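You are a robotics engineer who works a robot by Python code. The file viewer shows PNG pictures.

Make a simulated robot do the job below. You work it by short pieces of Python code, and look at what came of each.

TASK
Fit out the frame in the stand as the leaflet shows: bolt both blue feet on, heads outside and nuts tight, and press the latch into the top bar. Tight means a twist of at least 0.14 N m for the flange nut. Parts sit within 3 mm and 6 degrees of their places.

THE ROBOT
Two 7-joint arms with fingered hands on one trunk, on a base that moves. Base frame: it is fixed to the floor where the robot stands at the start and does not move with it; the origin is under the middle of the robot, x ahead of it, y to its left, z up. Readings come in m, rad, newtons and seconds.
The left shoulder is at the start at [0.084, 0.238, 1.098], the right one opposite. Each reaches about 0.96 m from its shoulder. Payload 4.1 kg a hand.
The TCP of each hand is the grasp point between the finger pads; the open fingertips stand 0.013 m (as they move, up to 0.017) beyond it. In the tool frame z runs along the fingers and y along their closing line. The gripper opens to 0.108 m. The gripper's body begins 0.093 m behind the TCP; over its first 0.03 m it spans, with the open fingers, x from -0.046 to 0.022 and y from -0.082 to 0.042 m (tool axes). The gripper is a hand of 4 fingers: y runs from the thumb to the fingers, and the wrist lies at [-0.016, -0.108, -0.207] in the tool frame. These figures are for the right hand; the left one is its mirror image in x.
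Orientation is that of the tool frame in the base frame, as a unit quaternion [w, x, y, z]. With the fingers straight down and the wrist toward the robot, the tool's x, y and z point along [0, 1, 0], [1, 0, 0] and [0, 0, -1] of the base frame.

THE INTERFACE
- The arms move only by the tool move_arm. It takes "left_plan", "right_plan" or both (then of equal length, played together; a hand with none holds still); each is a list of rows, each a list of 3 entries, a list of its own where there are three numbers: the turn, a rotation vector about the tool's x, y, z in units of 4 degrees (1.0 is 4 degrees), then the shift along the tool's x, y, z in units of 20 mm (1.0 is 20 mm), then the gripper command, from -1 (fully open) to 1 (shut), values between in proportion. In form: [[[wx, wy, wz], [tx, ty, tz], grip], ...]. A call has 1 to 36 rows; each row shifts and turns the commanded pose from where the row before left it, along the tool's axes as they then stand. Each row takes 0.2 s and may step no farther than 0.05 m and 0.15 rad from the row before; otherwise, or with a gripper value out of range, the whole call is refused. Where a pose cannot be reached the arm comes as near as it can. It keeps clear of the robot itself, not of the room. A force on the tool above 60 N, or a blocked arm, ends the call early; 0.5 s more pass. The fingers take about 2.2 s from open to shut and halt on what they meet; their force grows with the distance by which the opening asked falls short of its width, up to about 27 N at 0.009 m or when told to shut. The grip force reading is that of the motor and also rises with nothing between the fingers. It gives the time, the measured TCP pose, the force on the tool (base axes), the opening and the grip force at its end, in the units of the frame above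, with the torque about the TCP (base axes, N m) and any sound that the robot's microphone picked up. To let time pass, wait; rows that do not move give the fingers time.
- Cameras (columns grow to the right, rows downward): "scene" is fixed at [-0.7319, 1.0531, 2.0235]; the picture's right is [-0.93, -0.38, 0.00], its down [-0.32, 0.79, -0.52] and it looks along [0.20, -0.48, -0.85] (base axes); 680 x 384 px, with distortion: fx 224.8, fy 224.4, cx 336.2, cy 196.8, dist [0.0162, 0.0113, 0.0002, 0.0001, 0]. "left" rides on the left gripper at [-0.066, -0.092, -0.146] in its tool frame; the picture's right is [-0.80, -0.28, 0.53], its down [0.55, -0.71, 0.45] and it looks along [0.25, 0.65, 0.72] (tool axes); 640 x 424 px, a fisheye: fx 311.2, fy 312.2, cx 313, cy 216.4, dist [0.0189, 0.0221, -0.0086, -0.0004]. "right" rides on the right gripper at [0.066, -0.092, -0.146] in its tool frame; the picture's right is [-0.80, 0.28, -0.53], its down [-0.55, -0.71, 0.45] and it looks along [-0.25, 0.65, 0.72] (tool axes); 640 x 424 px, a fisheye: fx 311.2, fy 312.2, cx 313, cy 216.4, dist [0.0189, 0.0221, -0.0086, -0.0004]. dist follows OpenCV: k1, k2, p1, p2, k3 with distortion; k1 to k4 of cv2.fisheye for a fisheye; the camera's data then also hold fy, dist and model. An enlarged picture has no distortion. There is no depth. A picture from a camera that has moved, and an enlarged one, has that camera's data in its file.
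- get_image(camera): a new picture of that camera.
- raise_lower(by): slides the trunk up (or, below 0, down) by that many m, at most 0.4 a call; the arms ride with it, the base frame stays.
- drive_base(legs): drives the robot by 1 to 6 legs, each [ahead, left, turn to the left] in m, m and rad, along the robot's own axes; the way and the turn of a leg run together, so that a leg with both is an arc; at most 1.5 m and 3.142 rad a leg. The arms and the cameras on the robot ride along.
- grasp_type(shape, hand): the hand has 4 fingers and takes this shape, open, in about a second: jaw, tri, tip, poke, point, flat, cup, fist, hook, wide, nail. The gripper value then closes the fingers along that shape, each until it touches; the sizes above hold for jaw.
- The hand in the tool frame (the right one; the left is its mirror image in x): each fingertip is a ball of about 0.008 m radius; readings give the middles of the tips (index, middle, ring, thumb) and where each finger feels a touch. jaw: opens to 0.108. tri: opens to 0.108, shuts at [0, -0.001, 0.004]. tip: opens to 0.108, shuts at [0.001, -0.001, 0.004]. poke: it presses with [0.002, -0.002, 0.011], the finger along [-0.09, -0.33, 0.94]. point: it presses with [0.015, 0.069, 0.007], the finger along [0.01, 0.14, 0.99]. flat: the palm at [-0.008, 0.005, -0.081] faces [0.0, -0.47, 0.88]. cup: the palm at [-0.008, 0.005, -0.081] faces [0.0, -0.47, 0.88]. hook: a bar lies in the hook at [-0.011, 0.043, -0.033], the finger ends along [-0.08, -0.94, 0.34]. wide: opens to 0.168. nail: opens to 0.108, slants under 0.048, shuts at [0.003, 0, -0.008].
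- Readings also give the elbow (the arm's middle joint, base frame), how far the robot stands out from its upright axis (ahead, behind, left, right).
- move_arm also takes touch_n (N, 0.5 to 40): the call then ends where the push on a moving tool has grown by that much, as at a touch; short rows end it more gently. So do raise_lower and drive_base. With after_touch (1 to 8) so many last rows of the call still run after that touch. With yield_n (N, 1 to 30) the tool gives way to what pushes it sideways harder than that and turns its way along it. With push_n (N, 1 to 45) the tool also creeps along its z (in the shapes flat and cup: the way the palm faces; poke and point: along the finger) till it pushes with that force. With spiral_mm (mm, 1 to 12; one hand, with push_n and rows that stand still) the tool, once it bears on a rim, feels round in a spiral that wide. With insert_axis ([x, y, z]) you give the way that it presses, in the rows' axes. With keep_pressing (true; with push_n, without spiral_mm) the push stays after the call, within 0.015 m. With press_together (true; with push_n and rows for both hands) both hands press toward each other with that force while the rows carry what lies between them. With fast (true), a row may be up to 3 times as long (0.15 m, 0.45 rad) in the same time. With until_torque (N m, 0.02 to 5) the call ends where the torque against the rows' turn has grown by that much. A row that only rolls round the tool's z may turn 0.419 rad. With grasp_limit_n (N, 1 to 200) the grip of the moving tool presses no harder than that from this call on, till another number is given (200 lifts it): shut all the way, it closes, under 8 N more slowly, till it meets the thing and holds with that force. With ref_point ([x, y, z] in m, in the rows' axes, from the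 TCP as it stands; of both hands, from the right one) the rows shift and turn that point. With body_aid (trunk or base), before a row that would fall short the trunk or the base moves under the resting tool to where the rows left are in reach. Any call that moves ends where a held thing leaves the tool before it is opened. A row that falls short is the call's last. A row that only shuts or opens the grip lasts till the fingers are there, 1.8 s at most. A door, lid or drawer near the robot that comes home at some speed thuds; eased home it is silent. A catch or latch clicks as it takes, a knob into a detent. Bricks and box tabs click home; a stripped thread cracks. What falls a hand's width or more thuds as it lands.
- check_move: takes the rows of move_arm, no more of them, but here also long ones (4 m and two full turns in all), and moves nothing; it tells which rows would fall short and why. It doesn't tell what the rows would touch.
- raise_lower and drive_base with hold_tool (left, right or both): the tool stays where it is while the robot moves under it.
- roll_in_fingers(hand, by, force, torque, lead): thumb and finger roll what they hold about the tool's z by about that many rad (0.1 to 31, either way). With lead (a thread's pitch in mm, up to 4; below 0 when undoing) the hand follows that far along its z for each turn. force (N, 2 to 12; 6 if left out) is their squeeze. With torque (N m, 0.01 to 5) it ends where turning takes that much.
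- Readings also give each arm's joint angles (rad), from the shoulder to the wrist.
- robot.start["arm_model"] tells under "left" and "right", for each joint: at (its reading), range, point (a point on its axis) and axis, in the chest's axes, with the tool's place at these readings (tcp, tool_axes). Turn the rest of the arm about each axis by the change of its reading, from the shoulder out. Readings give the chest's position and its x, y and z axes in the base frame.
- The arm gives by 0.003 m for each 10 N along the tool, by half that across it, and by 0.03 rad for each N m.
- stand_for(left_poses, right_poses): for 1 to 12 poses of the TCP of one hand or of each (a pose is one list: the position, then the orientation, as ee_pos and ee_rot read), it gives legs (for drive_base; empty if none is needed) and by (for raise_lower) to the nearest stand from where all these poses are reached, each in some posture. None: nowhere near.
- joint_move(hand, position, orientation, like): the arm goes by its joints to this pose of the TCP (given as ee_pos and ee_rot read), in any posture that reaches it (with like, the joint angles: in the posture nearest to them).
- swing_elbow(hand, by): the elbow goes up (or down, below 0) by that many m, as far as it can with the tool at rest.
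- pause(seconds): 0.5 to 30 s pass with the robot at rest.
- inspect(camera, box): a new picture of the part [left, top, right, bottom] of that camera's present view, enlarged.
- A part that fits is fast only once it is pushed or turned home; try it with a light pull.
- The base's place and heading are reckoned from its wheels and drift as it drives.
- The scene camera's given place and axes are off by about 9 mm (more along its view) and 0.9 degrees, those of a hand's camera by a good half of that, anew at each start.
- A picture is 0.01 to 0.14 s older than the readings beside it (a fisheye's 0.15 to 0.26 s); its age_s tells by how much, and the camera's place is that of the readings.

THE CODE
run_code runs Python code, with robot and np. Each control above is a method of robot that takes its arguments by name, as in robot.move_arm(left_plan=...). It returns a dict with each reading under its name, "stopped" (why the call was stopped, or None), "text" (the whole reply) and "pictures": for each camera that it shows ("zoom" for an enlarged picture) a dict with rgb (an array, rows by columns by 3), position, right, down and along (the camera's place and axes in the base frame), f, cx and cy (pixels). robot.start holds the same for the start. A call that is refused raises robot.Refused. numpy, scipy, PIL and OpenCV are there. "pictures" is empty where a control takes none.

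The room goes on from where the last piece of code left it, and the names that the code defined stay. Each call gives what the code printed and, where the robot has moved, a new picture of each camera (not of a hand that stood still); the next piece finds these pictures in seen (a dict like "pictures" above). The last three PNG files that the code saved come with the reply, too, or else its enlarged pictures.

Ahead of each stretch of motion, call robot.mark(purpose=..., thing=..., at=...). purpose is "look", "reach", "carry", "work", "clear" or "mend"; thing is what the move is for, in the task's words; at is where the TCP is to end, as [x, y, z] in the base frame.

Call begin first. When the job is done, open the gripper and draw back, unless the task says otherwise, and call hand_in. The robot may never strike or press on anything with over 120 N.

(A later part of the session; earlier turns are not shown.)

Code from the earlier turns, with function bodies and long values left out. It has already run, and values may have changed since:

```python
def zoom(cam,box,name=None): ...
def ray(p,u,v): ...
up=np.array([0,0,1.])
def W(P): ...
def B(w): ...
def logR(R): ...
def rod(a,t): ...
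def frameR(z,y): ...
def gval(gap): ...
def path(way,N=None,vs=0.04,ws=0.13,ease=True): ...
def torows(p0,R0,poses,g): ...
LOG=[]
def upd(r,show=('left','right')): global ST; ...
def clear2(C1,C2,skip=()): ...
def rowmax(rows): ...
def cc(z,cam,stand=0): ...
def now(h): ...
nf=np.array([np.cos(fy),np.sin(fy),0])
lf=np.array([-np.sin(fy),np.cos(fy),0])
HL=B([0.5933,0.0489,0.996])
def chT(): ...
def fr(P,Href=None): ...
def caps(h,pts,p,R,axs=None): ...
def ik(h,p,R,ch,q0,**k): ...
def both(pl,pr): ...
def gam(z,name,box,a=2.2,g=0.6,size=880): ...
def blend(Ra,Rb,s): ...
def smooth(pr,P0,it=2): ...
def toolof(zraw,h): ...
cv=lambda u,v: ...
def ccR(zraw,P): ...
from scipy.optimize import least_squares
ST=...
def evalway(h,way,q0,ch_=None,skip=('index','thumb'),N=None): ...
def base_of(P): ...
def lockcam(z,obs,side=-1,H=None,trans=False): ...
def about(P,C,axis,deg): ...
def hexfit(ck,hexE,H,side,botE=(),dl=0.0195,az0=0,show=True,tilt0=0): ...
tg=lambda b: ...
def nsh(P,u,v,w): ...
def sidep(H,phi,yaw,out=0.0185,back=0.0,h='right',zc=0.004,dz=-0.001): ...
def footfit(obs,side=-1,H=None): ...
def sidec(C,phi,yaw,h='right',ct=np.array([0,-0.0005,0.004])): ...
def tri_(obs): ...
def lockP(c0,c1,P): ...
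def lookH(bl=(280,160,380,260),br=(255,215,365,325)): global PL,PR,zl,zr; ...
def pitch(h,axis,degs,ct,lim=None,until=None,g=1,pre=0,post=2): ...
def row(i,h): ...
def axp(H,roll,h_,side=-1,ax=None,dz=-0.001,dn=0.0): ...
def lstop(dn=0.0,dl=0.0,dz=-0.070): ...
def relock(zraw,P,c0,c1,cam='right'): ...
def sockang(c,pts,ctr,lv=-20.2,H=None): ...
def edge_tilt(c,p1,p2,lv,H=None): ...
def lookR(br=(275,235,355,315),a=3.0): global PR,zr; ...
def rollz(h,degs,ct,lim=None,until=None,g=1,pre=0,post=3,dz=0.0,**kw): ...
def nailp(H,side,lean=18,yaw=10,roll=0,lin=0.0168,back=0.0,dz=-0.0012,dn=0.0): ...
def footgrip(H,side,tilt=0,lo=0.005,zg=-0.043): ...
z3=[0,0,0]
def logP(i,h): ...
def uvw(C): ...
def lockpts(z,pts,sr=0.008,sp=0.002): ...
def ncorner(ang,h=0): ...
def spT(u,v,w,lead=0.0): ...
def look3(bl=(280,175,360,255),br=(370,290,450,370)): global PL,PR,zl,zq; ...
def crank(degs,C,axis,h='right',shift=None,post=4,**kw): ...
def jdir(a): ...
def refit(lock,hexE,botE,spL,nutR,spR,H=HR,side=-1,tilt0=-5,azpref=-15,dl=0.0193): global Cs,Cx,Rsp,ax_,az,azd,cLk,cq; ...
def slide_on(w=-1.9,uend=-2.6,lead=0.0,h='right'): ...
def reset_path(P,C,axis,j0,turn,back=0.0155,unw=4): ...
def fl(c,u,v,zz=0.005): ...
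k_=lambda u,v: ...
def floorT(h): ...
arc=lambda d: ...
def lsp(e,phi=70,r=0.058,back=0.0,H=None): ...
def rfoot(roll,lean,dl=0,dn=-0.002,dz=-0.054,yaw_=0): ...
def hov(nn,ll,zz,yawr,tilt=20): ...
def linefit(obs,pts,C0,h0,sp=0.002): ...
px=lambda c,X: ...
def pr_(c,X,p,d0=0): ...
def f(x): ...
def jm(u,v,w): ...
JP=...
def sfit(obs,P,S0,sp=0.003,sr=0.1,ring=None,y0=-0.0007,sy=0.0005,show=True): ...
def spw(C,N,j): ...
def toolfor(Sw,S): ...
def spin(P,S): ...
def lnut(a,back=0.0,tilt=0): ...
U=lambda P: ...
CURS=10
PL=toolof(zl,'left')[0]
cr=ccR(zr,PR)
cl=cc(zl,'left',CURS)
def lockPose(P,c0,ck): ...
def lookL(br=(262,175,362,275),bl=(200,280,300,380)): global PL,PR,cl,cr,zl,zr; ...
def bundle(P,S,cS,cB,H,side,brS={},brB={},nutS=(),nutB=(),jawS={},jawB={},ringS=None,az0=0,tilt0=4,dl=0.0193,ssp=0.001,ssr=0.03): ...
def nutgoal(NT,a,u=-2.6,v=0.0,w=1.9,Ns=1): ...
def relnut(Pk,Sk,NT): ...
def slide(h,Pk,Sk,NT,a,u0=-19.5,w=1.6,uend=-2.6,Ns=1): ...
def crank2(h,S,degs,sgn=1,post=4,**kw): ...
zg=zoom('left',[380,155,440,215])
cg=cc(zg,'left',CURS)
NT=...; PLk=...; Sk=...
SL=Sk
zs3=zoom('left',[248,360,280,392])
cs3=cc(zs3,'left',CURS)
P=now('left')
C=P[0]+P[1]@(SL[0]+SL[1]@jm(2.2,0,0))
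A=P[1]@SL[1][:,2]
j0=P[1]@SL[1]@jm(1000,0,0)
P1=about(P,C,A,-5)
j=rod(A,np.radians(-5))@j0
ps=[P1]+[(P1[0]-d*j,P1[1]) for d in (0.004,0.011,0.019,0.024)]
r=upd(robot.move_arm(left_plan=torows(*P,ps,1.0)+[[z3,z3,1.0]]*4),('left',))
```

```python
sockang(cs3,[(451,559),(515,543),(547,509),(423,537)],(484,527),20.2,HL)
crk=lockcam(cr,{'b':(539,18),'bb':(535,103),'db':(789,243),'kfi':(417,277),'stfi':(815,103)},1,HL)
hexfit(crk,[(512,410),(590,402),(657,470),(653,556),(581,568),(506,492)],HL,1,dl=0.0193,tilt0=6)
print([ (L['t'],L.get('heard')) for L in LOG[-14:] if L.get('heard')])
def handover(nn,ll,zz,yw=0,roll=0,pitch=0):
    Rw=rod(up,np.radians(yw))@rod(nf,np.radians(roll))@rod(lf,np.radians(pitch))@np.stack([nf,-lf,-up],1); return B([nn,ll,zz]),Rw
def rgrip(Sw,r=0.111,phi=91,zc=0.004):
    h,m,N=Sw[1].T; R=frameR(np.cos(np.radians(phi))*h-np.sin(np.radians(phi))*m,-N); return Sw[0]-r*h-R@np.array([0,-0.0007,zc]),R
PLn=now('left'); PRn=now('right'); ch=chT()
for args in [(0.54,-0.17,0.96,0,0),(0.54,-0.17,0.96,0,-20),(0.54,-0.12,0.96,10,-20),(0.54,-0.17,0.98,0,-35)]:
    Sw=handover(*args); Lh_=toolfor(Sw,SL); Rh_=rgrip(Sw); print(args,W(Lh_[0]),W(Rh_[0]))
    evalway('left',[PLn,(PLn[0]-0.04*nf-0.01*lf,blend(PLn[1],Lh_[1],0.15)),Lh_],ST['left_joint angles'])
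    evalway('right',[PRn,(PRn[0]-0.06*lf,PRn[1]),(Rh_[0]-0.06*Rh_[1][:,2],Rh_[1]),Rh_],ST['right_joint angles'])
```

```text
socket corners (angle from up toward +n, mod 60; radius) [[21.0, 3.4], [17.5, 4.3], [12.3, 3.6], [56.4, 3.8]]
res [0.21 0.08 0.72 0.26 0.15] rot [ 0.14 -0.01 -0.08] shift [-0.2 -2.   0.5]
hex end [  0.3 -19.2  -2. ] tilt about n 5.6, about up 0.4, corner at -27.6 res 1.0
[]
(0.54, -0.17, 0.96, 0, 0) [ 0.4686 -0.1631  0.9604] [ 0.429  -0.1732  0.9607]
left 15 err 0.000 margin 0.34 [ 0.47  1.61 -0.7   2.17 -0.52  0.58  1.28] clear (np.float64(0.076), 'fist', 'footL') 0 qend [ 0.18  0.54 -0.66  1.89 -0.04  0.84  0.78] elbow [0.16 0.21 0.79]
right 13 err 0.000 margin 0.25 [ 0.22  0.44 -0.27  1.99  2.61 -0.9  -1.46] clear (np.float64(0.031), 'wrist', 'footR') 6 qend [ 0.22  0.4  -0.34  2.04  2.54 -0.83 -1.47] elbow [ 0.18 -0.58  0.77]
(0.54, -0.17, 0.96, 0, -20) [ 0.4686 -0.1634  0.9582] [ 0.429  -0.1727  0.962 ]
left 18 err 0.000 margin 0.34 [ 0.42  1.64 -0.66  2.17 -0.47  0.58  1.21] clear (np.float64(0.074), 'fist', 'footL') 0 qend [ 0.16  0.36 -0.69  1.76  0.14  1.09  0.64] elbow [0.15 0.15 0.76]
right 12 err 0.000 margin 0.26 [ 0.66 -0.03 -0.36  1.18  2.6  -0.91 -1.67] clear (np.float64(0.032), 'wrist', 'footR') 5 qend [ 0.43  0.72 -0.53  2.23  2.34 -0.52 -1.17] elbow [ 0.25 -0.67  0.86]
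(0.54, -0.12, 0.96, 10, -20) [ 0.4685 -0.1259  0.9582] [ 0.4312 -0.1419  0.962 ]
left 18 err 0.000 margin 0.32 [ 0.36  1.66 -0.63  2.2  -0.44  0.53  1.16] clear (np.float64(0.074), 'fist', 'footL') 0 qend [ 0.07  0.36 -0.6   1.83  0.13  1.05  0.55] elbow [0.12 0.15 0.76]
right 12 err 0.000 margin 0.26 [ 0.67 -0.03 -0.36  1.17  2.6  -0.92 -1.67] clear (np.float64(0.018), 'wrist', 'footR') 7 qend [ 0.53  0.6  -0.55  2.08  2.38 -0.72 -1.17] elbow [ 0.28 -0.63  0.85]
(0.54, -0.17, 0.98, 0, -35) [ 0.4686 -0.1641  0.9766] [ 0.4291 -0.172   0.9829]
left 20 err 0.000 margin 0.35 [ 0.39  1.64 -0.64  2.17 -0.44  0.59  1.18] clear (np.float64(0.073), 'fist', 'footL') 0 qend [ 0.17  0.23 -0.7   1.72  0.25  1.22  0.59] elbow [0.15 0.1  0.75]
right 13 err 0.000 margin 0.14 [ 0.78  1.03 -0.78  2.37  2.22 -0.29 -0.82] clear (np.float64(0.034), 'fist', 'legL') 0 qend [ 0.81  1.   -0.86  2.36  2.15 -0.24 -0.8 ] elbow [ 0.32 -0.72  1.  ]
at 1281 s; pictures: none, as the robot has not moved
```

```python
Sw=handover(0.52,-0.125,0.96,0,0); Lh_=toolfor(Sw,SL); Rh_=rgrip(Sw); Rpre=(Rh_[0]-0.055*Rh_[1][:,2],Rh_[1])
PLn=now('left'); PRn=now('right')
pl=evalway('left',[PLn,(PLn[0]-0.035*nf-0.005*lf,blend(PLn[1],Lh_[1],0.25)),Lh_],ST['left_joint angles'],N=16)
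pr=evalway('right',[PRn,(PRn[0]-0.045*lf-0.003*nf,PRn[1]),(B([0.50,-0.13,0.945]),blend(PRn[1],Rpre[1],0.6)),Rpre],ST['right_joint angles'],N=13); pr=pr+[pr[-1]]*3
def spclear(pl,pr,S,h='right'):
    q=np.array(ST[h+'_joint angles']); out=[]
    for a,b in zip(pl,pr):
        q,e,pts=ik(h,*b,chT(),q,it=8); Sw_=spin(a,S); out.append(clear2({'sp':(Sw_[0],Sw_[0]-0.149*Sw_[1][:,0],0.014)},caps(h,pts,*b))[0])
    return np.round(out,3)
print(both(pl,pr),spclear(pl,pr,SL)); rl=torows(*PLn,pl,1.0); rr=torows(*PRn,pr,gval(0.004)); print(rowmax(rl),rowmax(rr))
for P in pl[:8]: print(fr(spin(P,SL)[0],HL),end='')
print(robot.check_move(left_plan=rl,right_plan=rr)['text'][:100])
```

```text
left 16 err 0.000 margin 0.39 [ 0.34  1.6  -0.61  2.13 -0.36  0.64  1.13] clear (np.float64(0.07), 'fist', 'footL') 0 qend [ 0.12  0.65 -0.63  1.95  0.03  0.9   0.76] elbow [0.13 0.25 0.81]
right 13 err 0.000 margin 0.26 [ 0.67 -0.04 -0.36  1.17  2.6  -0.91 -1.67] clear (np.float64(0.029), 'fist', 'legL') 0 qend [ 0.18  0.42 -0.33  2.09  2.54 -0.82 -1.47] elbow [ 0.16 -0.59  0.77]
(np.float64(0.089), 'index', 'index', 15) [0.038 0.055 0.071 0.083 0.09  0.094 0.099 0.102 0.102 0.1   0.098 0.095 0.089 0.076 0.065 0.057]
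(np.float64(0.1136017220295219), np.float64(0.013929018769865081)) (np.float64(0.023518904282670058), np.float64(0.02514492158692682))
[-30.7 -11.   -2.6][-38.7 -11.7  -3.5][-47.8 -12.7  -4.5][-55.5 -16.2  -5.8][-59.6 -25.2  -8. ][-61.1 -38.2 -10.8][-62.2 -52.1 -13.7][-63.3 -66.2 -16.5]every row is in reach
left fingertips at the last pose, as now bent (base frame): [[0.432, 0.002, 0.
at 1285 s; pictures: scene
```

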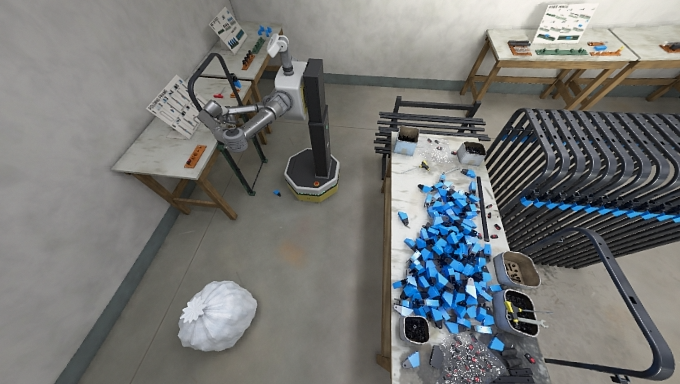

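```python
rr[0][1][2]-=0.25; rr[1][1][2]-=0.25
robot.mark(purpose='carry',thing='spanner',at=base_of(Lh_[0]))
r=upd(robot.move_arm(left_plan=rl,right_plan=rr))
r=upd(robot.grasp_type(shape='tri',hand='right'))
zl=zoom('left',[215,160,445,390]); zl=zoom('left',[215,160,445,390]); PL=toolof(zl,'left')[0]; gam(zl,'b.png',[0,0,640,640],a=1.3,g=0.8,size=960)
zr=zoom('right',[160,140,400,380]); PR=toolof(zr,'right')[0]; gam(zr,'a.png',[0,0,640,640],a=1.5,g=0.8,size=960)
print(W(PL[0]),W(PR[0]))
```

```text
t 1286.2 stopped: stopped in row 3 (right hand): the held thing left the tool; the commanded pose is now the measured one
left W [0.4621 0.0677 0.9786] F(W) [ 0.3173  0.4351 -1.1   ] T(W) [-0.0217  0.0365 -0.01  ] gap 0.0015 gf 20.2 elbowW [0.1328 0.4169 1.1785] q [0.846, 1.651, -0.902, 2.108, -0.925, 0.7, 1.669]
right W [0.567  0.0451 0.9428] F(W) [ 0.0228 -0.3154  0.1   ] T(W) [-0.0146 -0.0169  0.02  ] gap 0.0062 gf 7.2 elbowW [ 0.3045 -0.3802  0.8238] q [0.649, -0.017, -0.396, 1.225, 2.615, -0.874, -1.67]
  > left_touch: [[-0.0092, 0.0011, 0.0034], [0.0086, -0.0001, 0.0026], -, [-0.0014, -0.0031, 0.003]]
  > left joints allow a turn about the tool's z of: [3.665, -0.524]
  > right joints allow a turn about the tool's z of: [1.396, -2.094]
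  > stopped in row 3 (right hand): the held thing left the tool; the commanded pose is now the measured one
t 1287.2 stopped: None
left W [0.4601 0.0642 0.9804] F(W) [-0.0722  0.1216  0.3   ] T(W) [ 0.0293  0.0338 -0.02  ] gap 0.0014 gf 20.1 elbowW [0.1358 0.4173 1.1793] q [0.846, 1.649, -0.902, 2.107, -0.927, 0.7, 1.67]
right W [0.5628 0.0428 0.9435] F(W) [-6.8477 -1.7633 -2.8   ] T(W) [ 0.1417 -0.2941 -0.05  ] gap 0.1003 gf 0.0 elbowW [ 0.3026 -0.3804  0.8243] q [0.646, -0.017, -0.398, 1.229, 2.615, -0.88, -1.676]
  > left_touch: [[-0.009, 0.0011, 0.004], [0.0081, 0.0002, 0.0036], -, [-0.0005, -0.003, 0.0031]]
  > right_touch: [-, [-0.012, 0.0535, 0.0051], -, -]
[0.4876 0.0472 0.9813] [0.5846 0.0242 0.9441]
at 1288 s; pictures: scene, right, left, b.png, a.png
```

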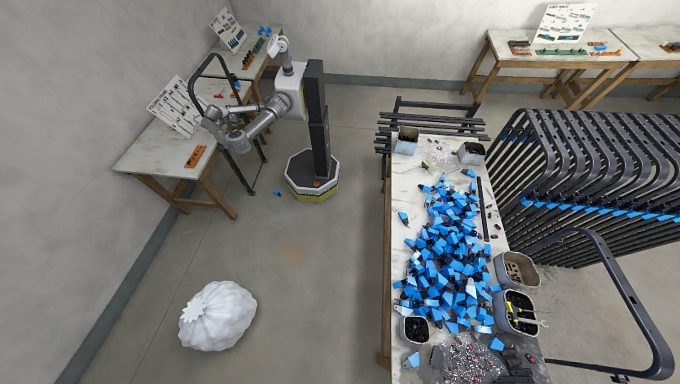

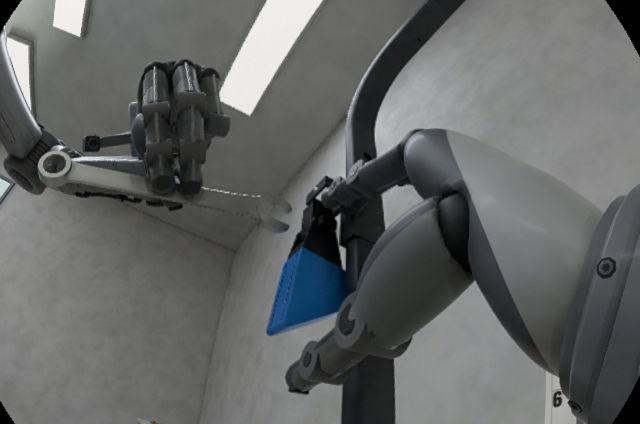

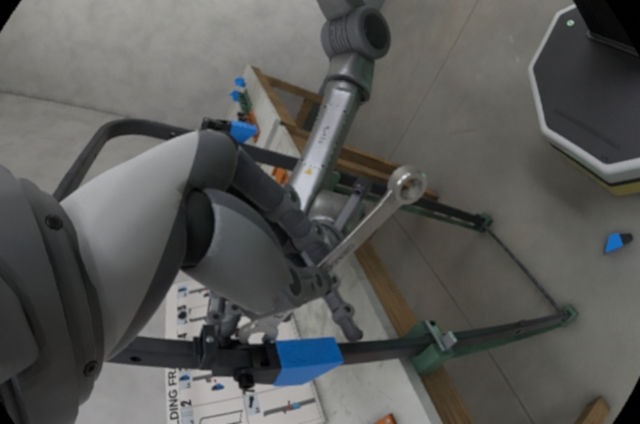

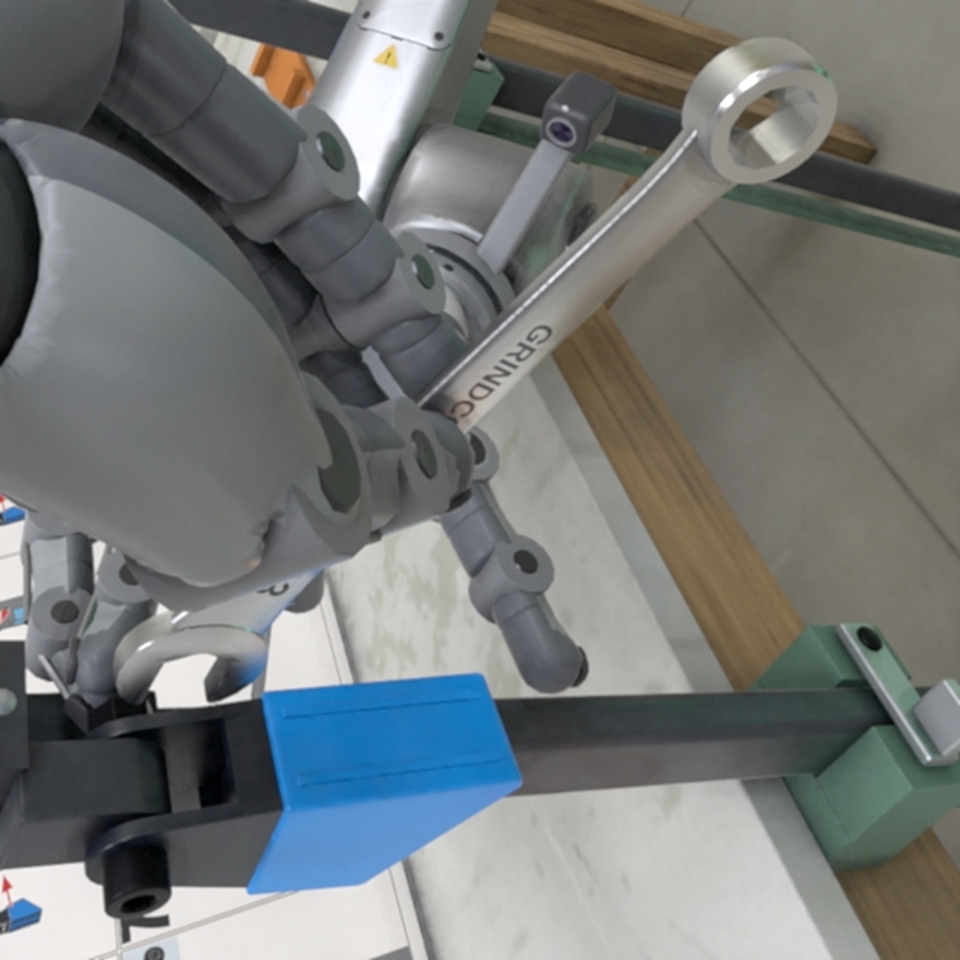

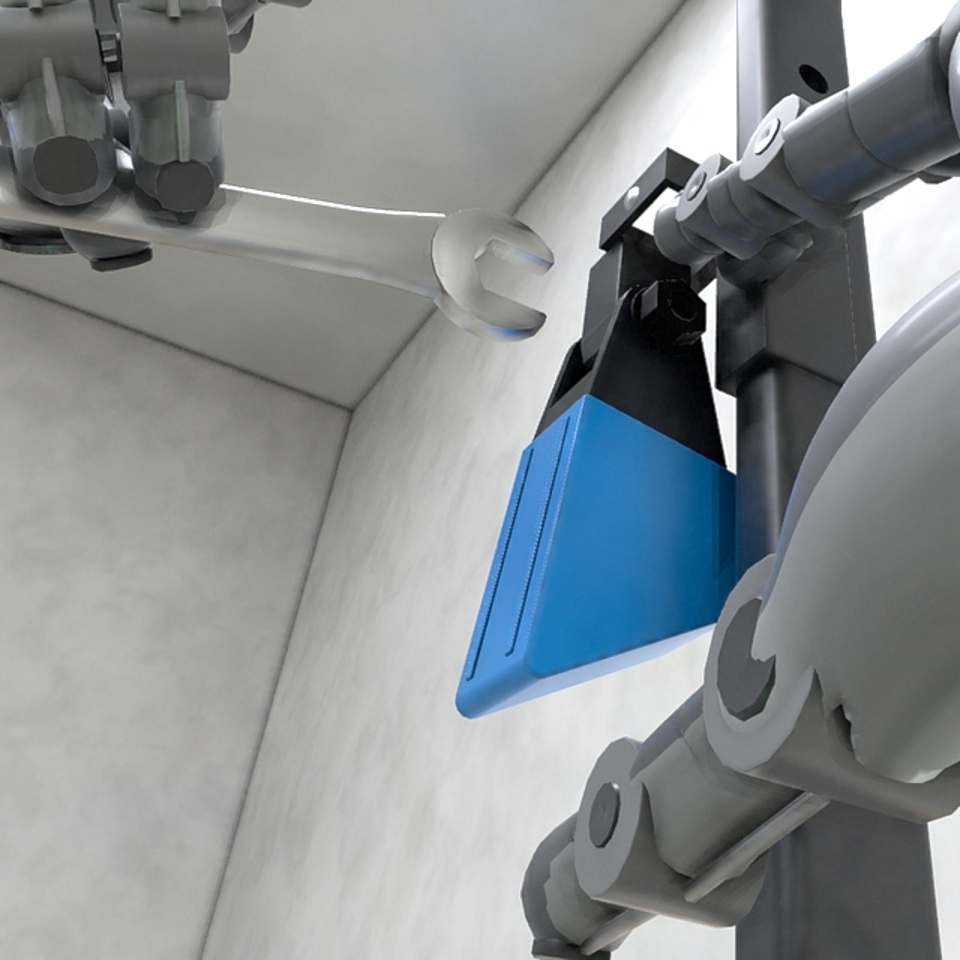

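```python
PLn=now('left'); PRn=now('right'); ch=chT()
pl=evalway('left',[PLn,(PLn[0]-0.018*nf-0.004*lf,blend(PLn[1],Lh_[1],0.15)),Lh_],ST['left_joint angles'],N=15)
pr=evalway('right',[PRn,(PRn[0]-0.035*lf-0.008*nf,PRn[1]),(B([0.50,-0.13,0.945]),blend(PRn[1],Rpre[1],0.6)),Rpre],ST['right_joint angles'],N=13); pr=pr+[pr[-1]]*2
print(both(pl,pr),spclear(pl,pr,SL)); rl=torows(*PLn,pl,1.0); rr=torows(*PRn,pr,[-1,-1,-1]+[gval(0.032)]*12); print(rowmax(rl),rowmax(rr))
robot.mark(purpose='carry',thing='spanner',at=base_of(Lh_[0]))
r=upd(robot.move_arm(left_plan=rl,right_plan=rr))
import time; time.sleep(0.4)
zl=zoom('left',[215,160,445,390]); PL=toolof(zl,'left')[0]; gam(zl,'b.png',[0,0,640,640],a=1.3,g=0.8,size=960)
zr=zoom('right',[200,140,440,380]); PR=toolof(zr,'right')[0]; gam(zr,'a.png',[0,0,640,640],a=1.5,g=0.8,size=960)
print(W(PL[0]),W(PR[0]))
```

```text
left 15 err 0.000 margin 0.39 [ 0.42  1.59 -0.68  2.12 -0.39  0.62  1.16] clear (np.float64(0.079), 'fist', 'footL') 0 qend [ 0.13  0.65 -0.65  1.95  0.04  0.89  0.75] elbow [0.14 0.25 0.81]
right 13 err 0.000 margin 0.26 [ 0.63 -0.01 -0.38  1.25  2.6  -0.91 -1.66] clear (np.float64(0.039), 'fist', 'legL') 0 qend [ 0.17  0.43 -0.32  2.09  2.55 -0.83 -1.47] elbow [ 0.16 -0.59  0.77]
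(np.float64(0.089), 'index', 'index', 14) [0.044 0.058 0.068 0.073 0.077 0.082 0.087 0.09  0.089 0.086 0.084 0.081 0.076 0.065 0.057]
(np.float64(0.11389665172718107), np.float64(0.013586623658248498)) (np.float64(0.0202588782944943), np.float64(0.023454154799978793))
t 1296.2 stopped: None
left W [ 0.4275 -0.1029  0.9614] F(W) [-0.1729 -0.6783 -1.    ] T(W) [-0.012  0.034 -0.01 ] gap 0.0014 gf 19.9 elbowW [0.0986 0.2558 0.803 ] q [0.119, 0.642, -0.646, 1.967, 0.024, 0.873, 0.75]
right W [ 0.3969 -0.1639  0.9662] F(W) [-0.0247 -0.0969  0.8   ] T(W) [ 0.034  0.012 -0.02 ] gap 0.0338 gf 0.1 elbowW [ 0.1491 -0.5705  0.7695] q [0.155, 0.405, -0.304, 2.124, 2.494, -0.806, -1.389]
  > left_touch: [[-0.0095, 0.0023, 0.0037], [0.0096, 0.0004, 0.0038], -, [-0.0016, -0.0032, 0.0028]]
  > left joints allow a turn about the tool's z of: [6.283, -1.571]
  > right joints allow a turn about the tool's z of: [1.222, -2.793]
[ 0.4499 -0.123   0.9601] [ 0.414  -0.1815  0.9668]
at 1296 s; pictures: scene, right, left, b.png, a.png
```

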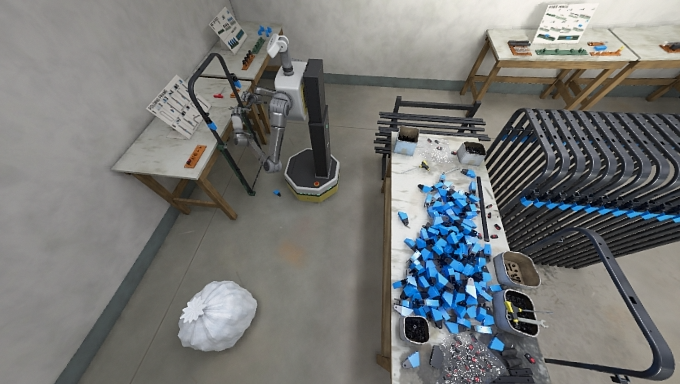

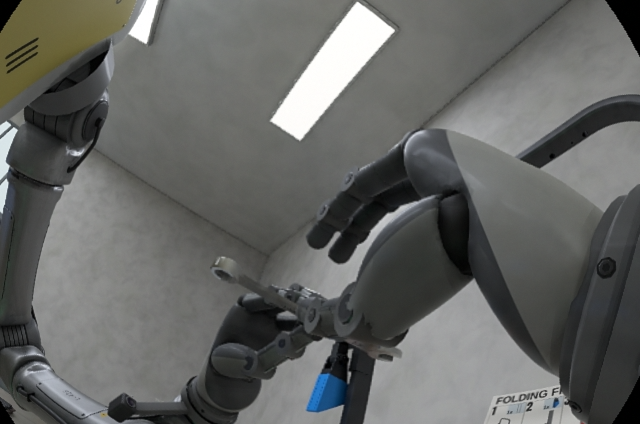

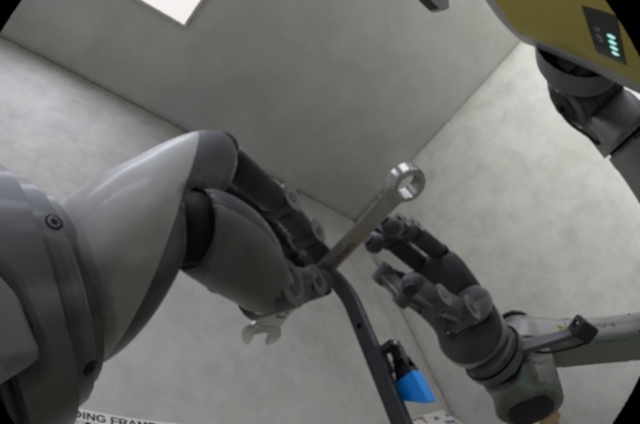

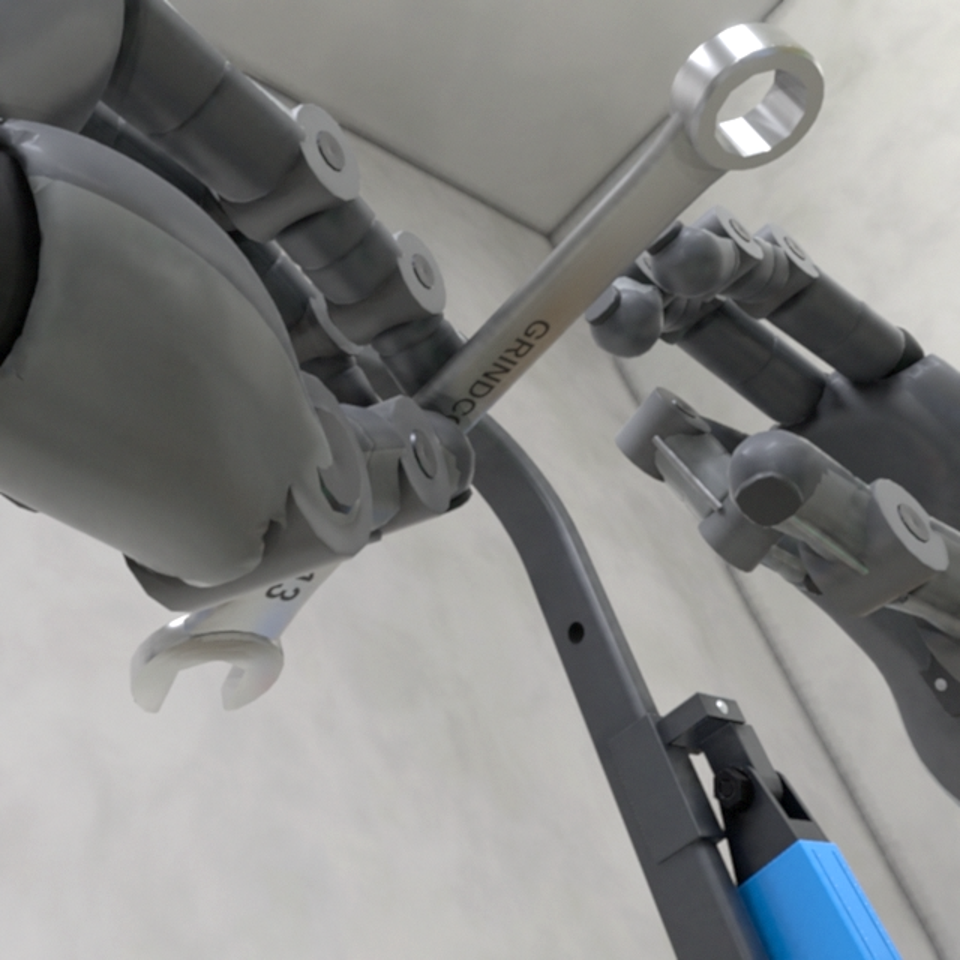

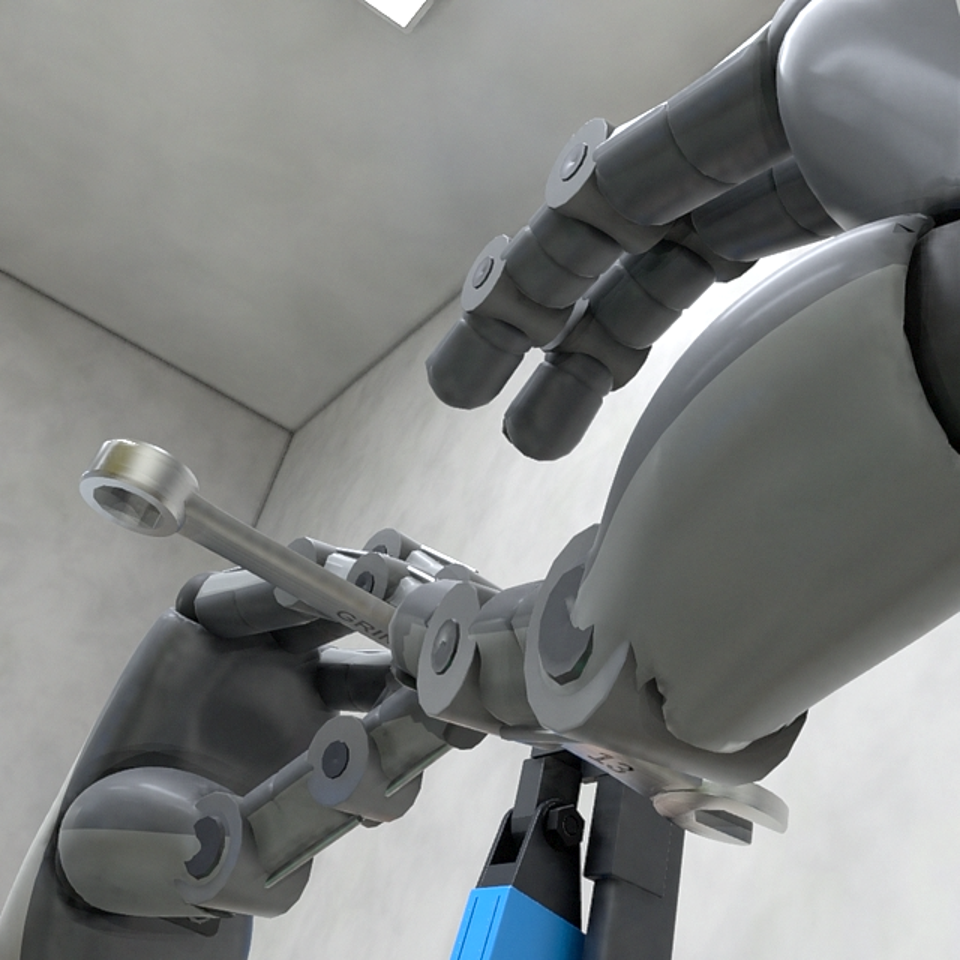

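```python
zj=zoom('left',[232,300,292,360]); gam(zj,'a.png',[0,0,640,640],a=1.8,g=1.3,size=960)
zg=zoom('left',[375,150,435,210]); gam(zg,'b.png',[0,0,640,640],a=1.5,g=0.8,size=960)
zg2=zoom('right',[200,245,250,295]); gam(zg2,'c.png',[0,0,640,640],a=1.5,g=0.8,size=960)
```

```text
at 1296 s; pictures: a.png, b.png, c.png
```

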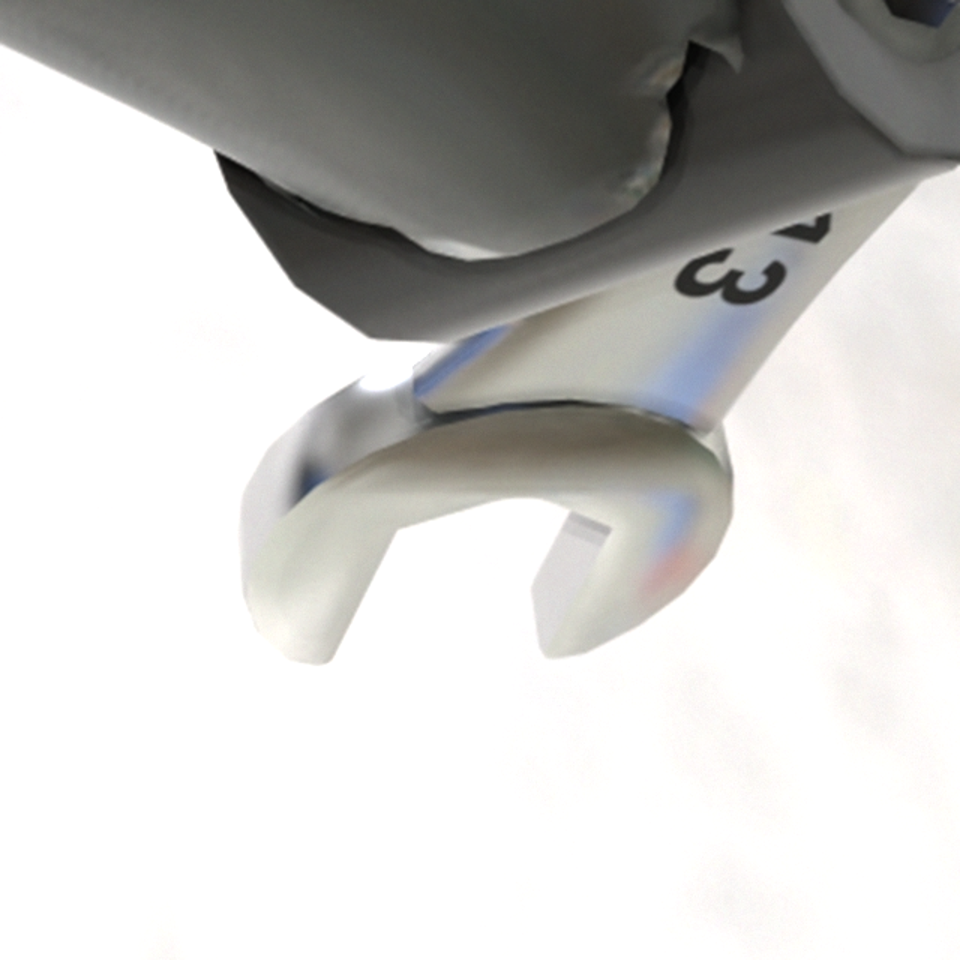

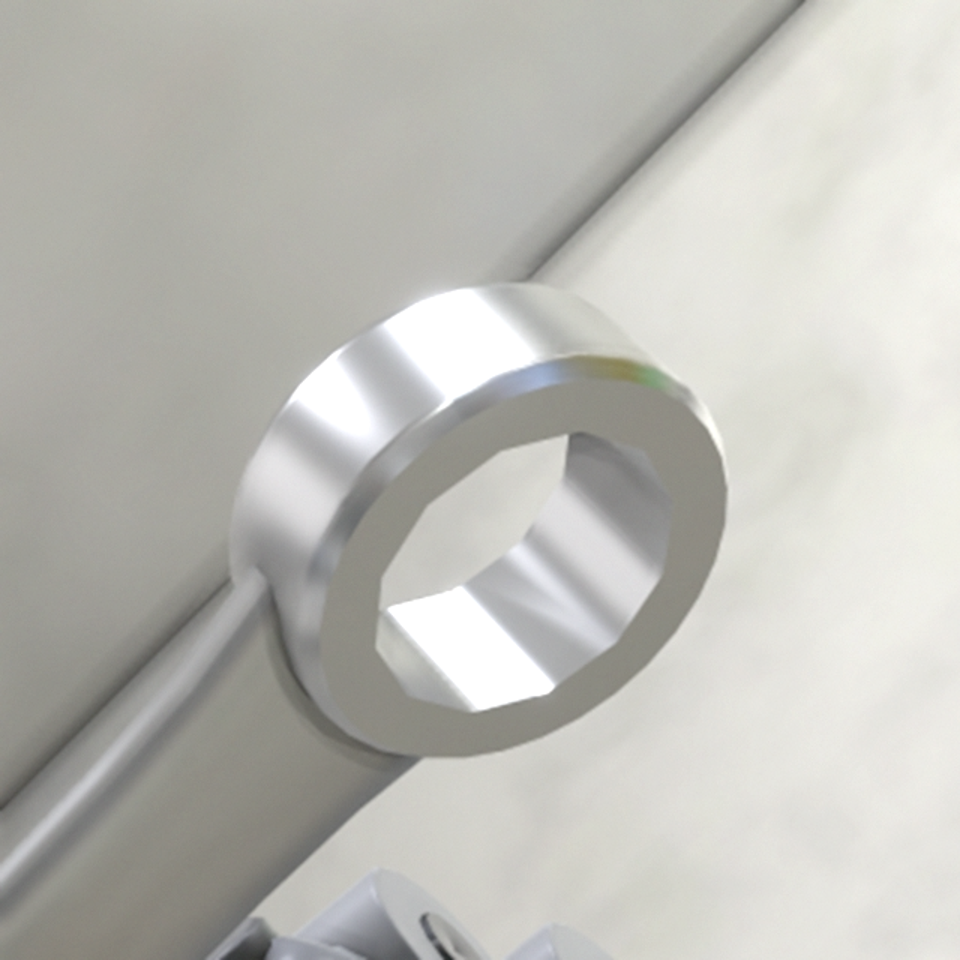

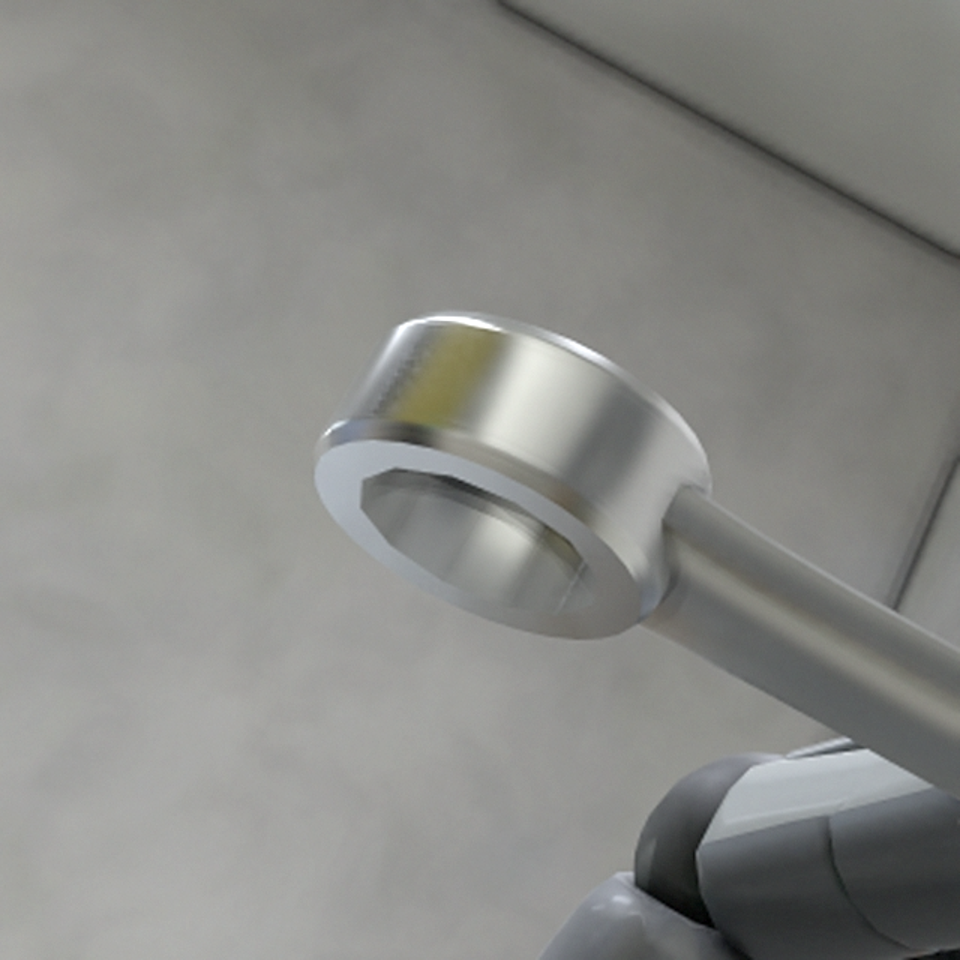

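```python
cl=cc(zl,'left',CURS); cr=ccR(zr,PR); cj=cc(zj,'left',CURS); cg=cc(zg,'left',CURS); cg2=ccR(zg2,PR)
ringp=[(582,431),(645,448),(672,504),(663,575),(618,641),(551,694),(474,712),(408,697),(376,647),(382,576),(429,504),(500,453)]
oj=[(cj,(330,662),JP['mt']),(cj,(398,528),JP['mh']),(cj,(611,529),JP['ph']),(cj,(548,658),JP['pt'])]
S1=sfit(oj,PL,SL,ring=(cg,ringp)); Sw=spin(PL,S1)
tr=np.array(ST['right_fingertips'])
print('right tips in left cam',px(cl,[PR[0]+PR[1]@t for t in tr]).tolist())
print('ring in right cam',px(cg2,[Sw[0]+Sw[1]@np.array([-0.149,0,0.0045])]),'jaw tips',px(cr,[Sw[0]+Sw[1]@JP[k] for k in ('pt','mt','ph','mh')]).tolist())
def f(d):
    return np.r_[pr_(cg2,Sw[0]+Sw[1]@np.array([-0.149,0,0.0045]),(478,540),d),pr_(cl,PR[0]+d+PR[1]@tr[0],(690,262)),pr_(cl,PR[0]+d+PR[1]@tr[1],(627,316)),pr_(cl,PR[0]+d+PR[1]@tr[3],(772,470)),d/0.003]
s=least_squares(f,np.zeros(3),x_scale=1e-3); dd=s.x; print(s.fun.round(1),'offset in right tool',(PR[1].T@dd*1000).round(1))
PRk=(PR[0]+dd,PR[1]); Rt_=rgrip(Sw); print((PRk[1].T@(Rt_[0]-PRk[0])*1000).round(1),np.degrees(logR(PRk[1].T@Rt_[1])).round(1))
```

```text
res [0.08 0.04 0.14 0.01] [ 0.3  1.2 -0.4 -0.  -0.5  0.8 -0.4  0.3 -0.   0.2 -0.1 -0.5 -0.2] dL 0.6 
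seat [67.  -8.8 25.6] h [ 0.962 -0.105  0.251] N [-0.068 -0.986 -0.149] pinch on spanner [-70.8  -4.5  -0.1]
right tips in left cam [[690.0, 245.0], [627.0, 303.0], [806.0, 547.0], [774.0, 462.0]]
ring in right cam [[538. 579.]] jaw tips [[791.0, 846.0], [760.0, 855.0], [732.0, 822.0], [705.0, 832.0]]
[ 1.6  0.5 -0.8 -0.3  0.4  0.7  0.4  0.2 -0.1  1.3  0.  -1.3  1.  -0.5 -0.3] offset in right tool [-2.6 -0.7 -2.2]
[ 5.8 -4.3 49.6] [-1.8 -0.3  0.2]
at 1296 s; pictures: none, as the robot has not moved
```

```python
pr=smooth(path([PRk,(Rt_[0]-0.025*Rt_[1][:,2],Rt_[1]),Rt_],N=5),PRk,1)
robot.mark(purpose='reach',thing='spanner',at=base_of(Rt_[0]))
r=upd(robot.move_arm(right_plan=torows(*PRk,pr,gval(0.022))+[[z3,z3,gval(0.022)]]))
time.sleep(0.3)
zl=zoom('left',[300,150,450,300]); PL=toolof(zl,'left')[0]; gam(zl,'b.png',[0,0,640,640],a=1.5,g=0.7,size=960)
zr=zoom('right',[220,190,390,360]); PR=toolof(zr,'right')[0]; gam(zr,'a.png',[0,0,640,640],a=1.5,g=0.7,size=960)
print(W(PL[0]),W(PR[0]),ST['right_fingertips'])
```

```text
t 1297.9 stopped: None
left W [ 0.4275 -0.1026  0.9614] F(W) [ 0.2964  1.1628 -0.3   ] T(W) [-0.034 -0.012 -0.02 ] gap 0.0014 gf 20.1 elbowW [0.0991 0.2593 0.8043] q [0.119, 0.642, -0.644, 1.967, 0.024, 0.871, 0.75]
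right W [ 0.3893 -0.1147  0.9634] F(W) [ 0.3629 -0.1957 -0.2   ] T(W) [0.0122 0.0072 0.    ] gap 0.0206 gf 0.1 elbowW [ 0.1559 -0.5356  0.7614] q [0.175, 0.323, -0.401, 2.101, 2.447, -0.745, -1.449]
  > left_touch: [[-0.01, 0.0017, 0.0041], [0.0107, 0.0004, 0.0042], -, [-0.0008, -0.0031, 0.0029]]
  > right joints allow a turn about the tool's z of: [1.396, -2.793]
[ 0.4499 -0.1227  0.9601] [ 0.4093 -0.1335  0.9624] [[0.0089, 0.0181, 0.0043], [-0.0094, 0.0175, 0.0039], [-0.0275, -0.0091, -0.0601], [-0.0016, -0.0189, 0.0032]]
at 1298 s; pictures: scene, right, b.png, a.png
```

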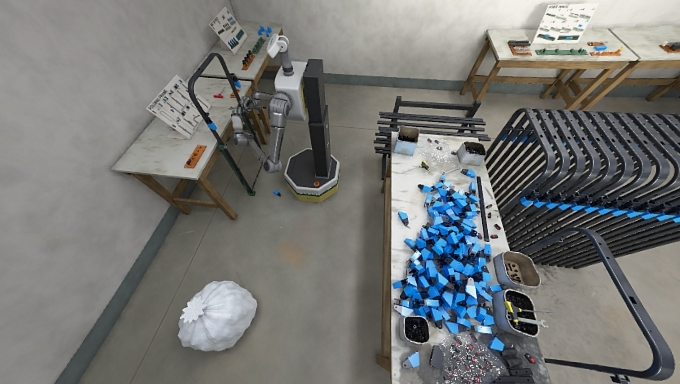

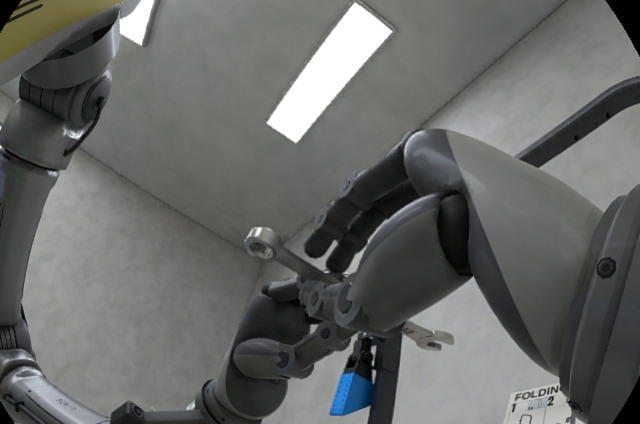

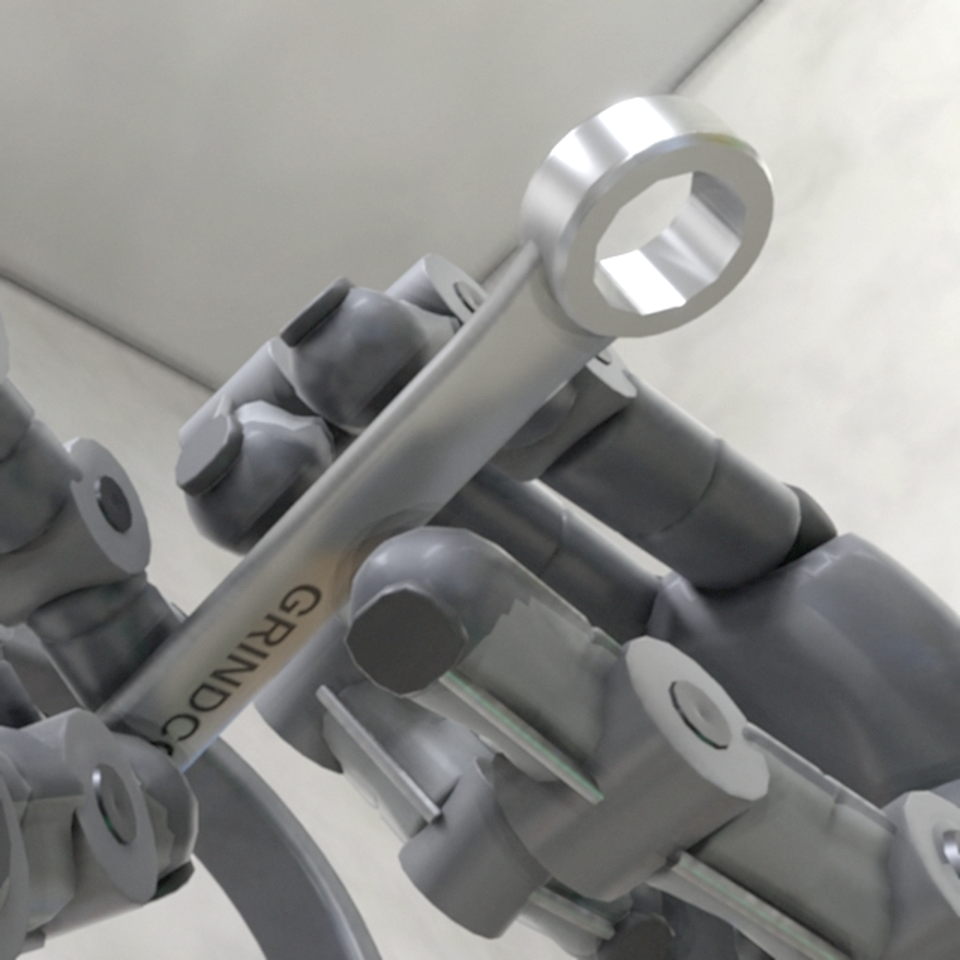

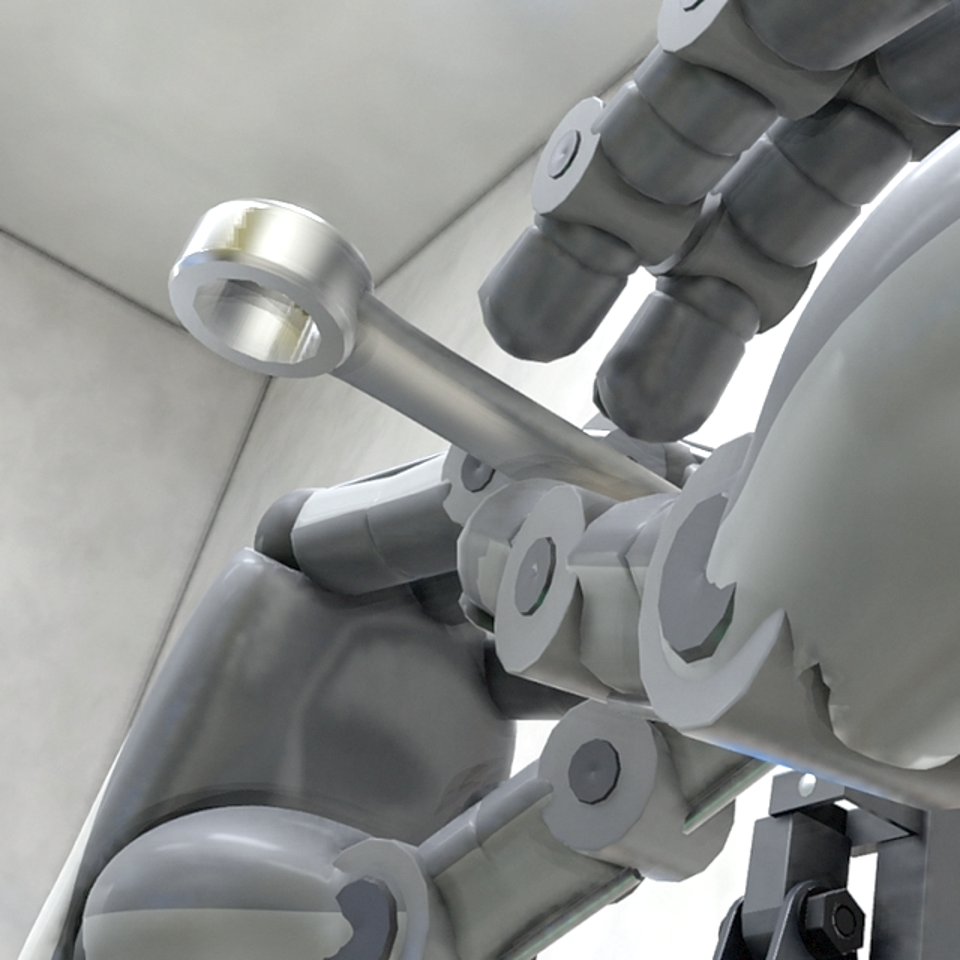

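```python
cl=cc(zl,'left',CURS); cr=ccR(zr,PR); tr=np.array(ST['right_fingertips']); Sw=spin(PL,S1)
print(px(cr,[PR[0]+PR[1]@t for t in tr[:2]]).tolist(),px(cl,[PR[0]+PR[1]@t for t in tr[[0,1,3]]]).tolist(),px(cl,[Sw[0]+Sw[1]@np.array([-0.149,0,0.0045])]))
def f(x):
    d=x[:3]; ds=x[3:6]; Rg_=Sw[0]+ds+Sw[1]@np.array([-0.149,0,0.0045]); r=pr_(cr,Rg_,(258,320),d)+pr_(cl,Rg_,(670,242))
    for p in [(420,373),(480,413)]:
        o,dv=ray(cr,*cv(*p)); nn=np.cross(dv,Sw[1][:,0]); nn/=np.linalg.norm(nn); r.append((Sw[0]+ds-o-d)@nn/0.0005)
    for i,p in ((0,(360,360)),(1,(258,480)),(3,(425,597))): r+=pr_(cl,PR[0]+d+PR[1]@tr[i],p)
    return np.r_[r,d/0.003,ds/0.0015]
s=least_squares(f,np.zeros(6),x_scale=1e-3); d=s.x[:3]; ds=s.x[3:]; print(s.fun.round(1),(PR[1].T@d*1000).round(1),(PR[1].T@ds*1000).round(1))
SR=(PR[1].T@(Sw[0]+ds-PR[0]-d),PR[1].T@Sw[1]); print('handle at 111 in right tool',((SR[0]-0.111*SR[1][:,0])*1000).round(1),SR[1].T.round(3))
```

```text
[[541.0, 297.0], [658.0, 375.0]] [[358.0, 328.0], [249.0, 455.0], [441.0, 638.0]] [[666. 249.]]
[ 0.6  0.1 -0.2 -0.4  0.   0.2  0.6 -0.1 -2.3  1.1  2.2 -1.2  1.6  2.1  3.8 -2.1 -5.1  0.6 -0.5  0.4 -0.2 -1.1  1.2] [-1.4  1.2 -1.8] [ 0.8  1.9 -1.4]
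handle at 111 in right tool [ 1.  -0.5  4.1] [[-1.     0.001 -0.017]
 [ 0.017 -0.003 -1.   ]
 [-0.001 -1.     0.003]]
at 1298 s; pictures: none, as the robot has not moved
```

```python
r=upd(robot.move_arm(right_plan=[[z3,z3,1.0]]*4,grasp_limit_n=21))
time.sleep(0.3)
zl=zoom('left',[300,150,450,300]); PL=toolof(zl,'left')[0]; gam(zl,'b.png',[0,0,640,640],a=1.5,g=0.7,size=960)
zr=zoom('right',[220,190,390,360]); PR=toolof(zr,'right')[0]; gam(zr,'a.png',[0,0,640,640],a=1.5,g=0.7,size=960)
print(W(PL[0]),W(PR[0]),ST['right_fingertips'])
```

```text
t 1299.8 stopped: None
left W [ 0.4276 -0.1027  0.9612] F(W) [-0.4389 -0.5073 -1.1   ] T(W) [-0.0169  0.0146 -0.02  ] gap 0.0016 gf 20.2 elbowW [0.0991 0.2593 0.8043] q [0.119, 0.642, -0.646, 1.967, 0.024, 0.871, 0.75]
right W [ 0.3894 -0.1146  0.9635] F(W) [ 0.0475 -0.2185  0.1   ] T(W) [ 0.0268  0.0241 -0.01  ] gap 0.001 gf 21.2 elbowW [ 0.1577 -0.5369  0.7604] q [0.175, 0.321, -0.4, 2.1, 2.447, -0.747, -1.449]
  > left_touch: [[-0.0097, 0.002, 0.0043], [0.0094, -0.0003, 0.004], -, [-0.0008, -0.003, 0.0031]]
  > right_touch: [[0.0091, 0.0013, 0.0038], [-0.01, 0.0005, 0.0031], -, [0.0006, -0.0031, 0.0036]]
  > right joints allow a turn about the tool's z of: [1.396, -2.793]
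[ 0.4499 -0.1227  0.9599] [ 0.4093 -0.1335  0.9625] [[0.0087, 0.0061, 0.0041], [-0.0097, 0.0066, 0.003], [-0.027, -0.0066, -0.0673], [0.0008, -0.008, 0.0018]]
at 1300 s; pictures: scene, right, b.png, a.png
```

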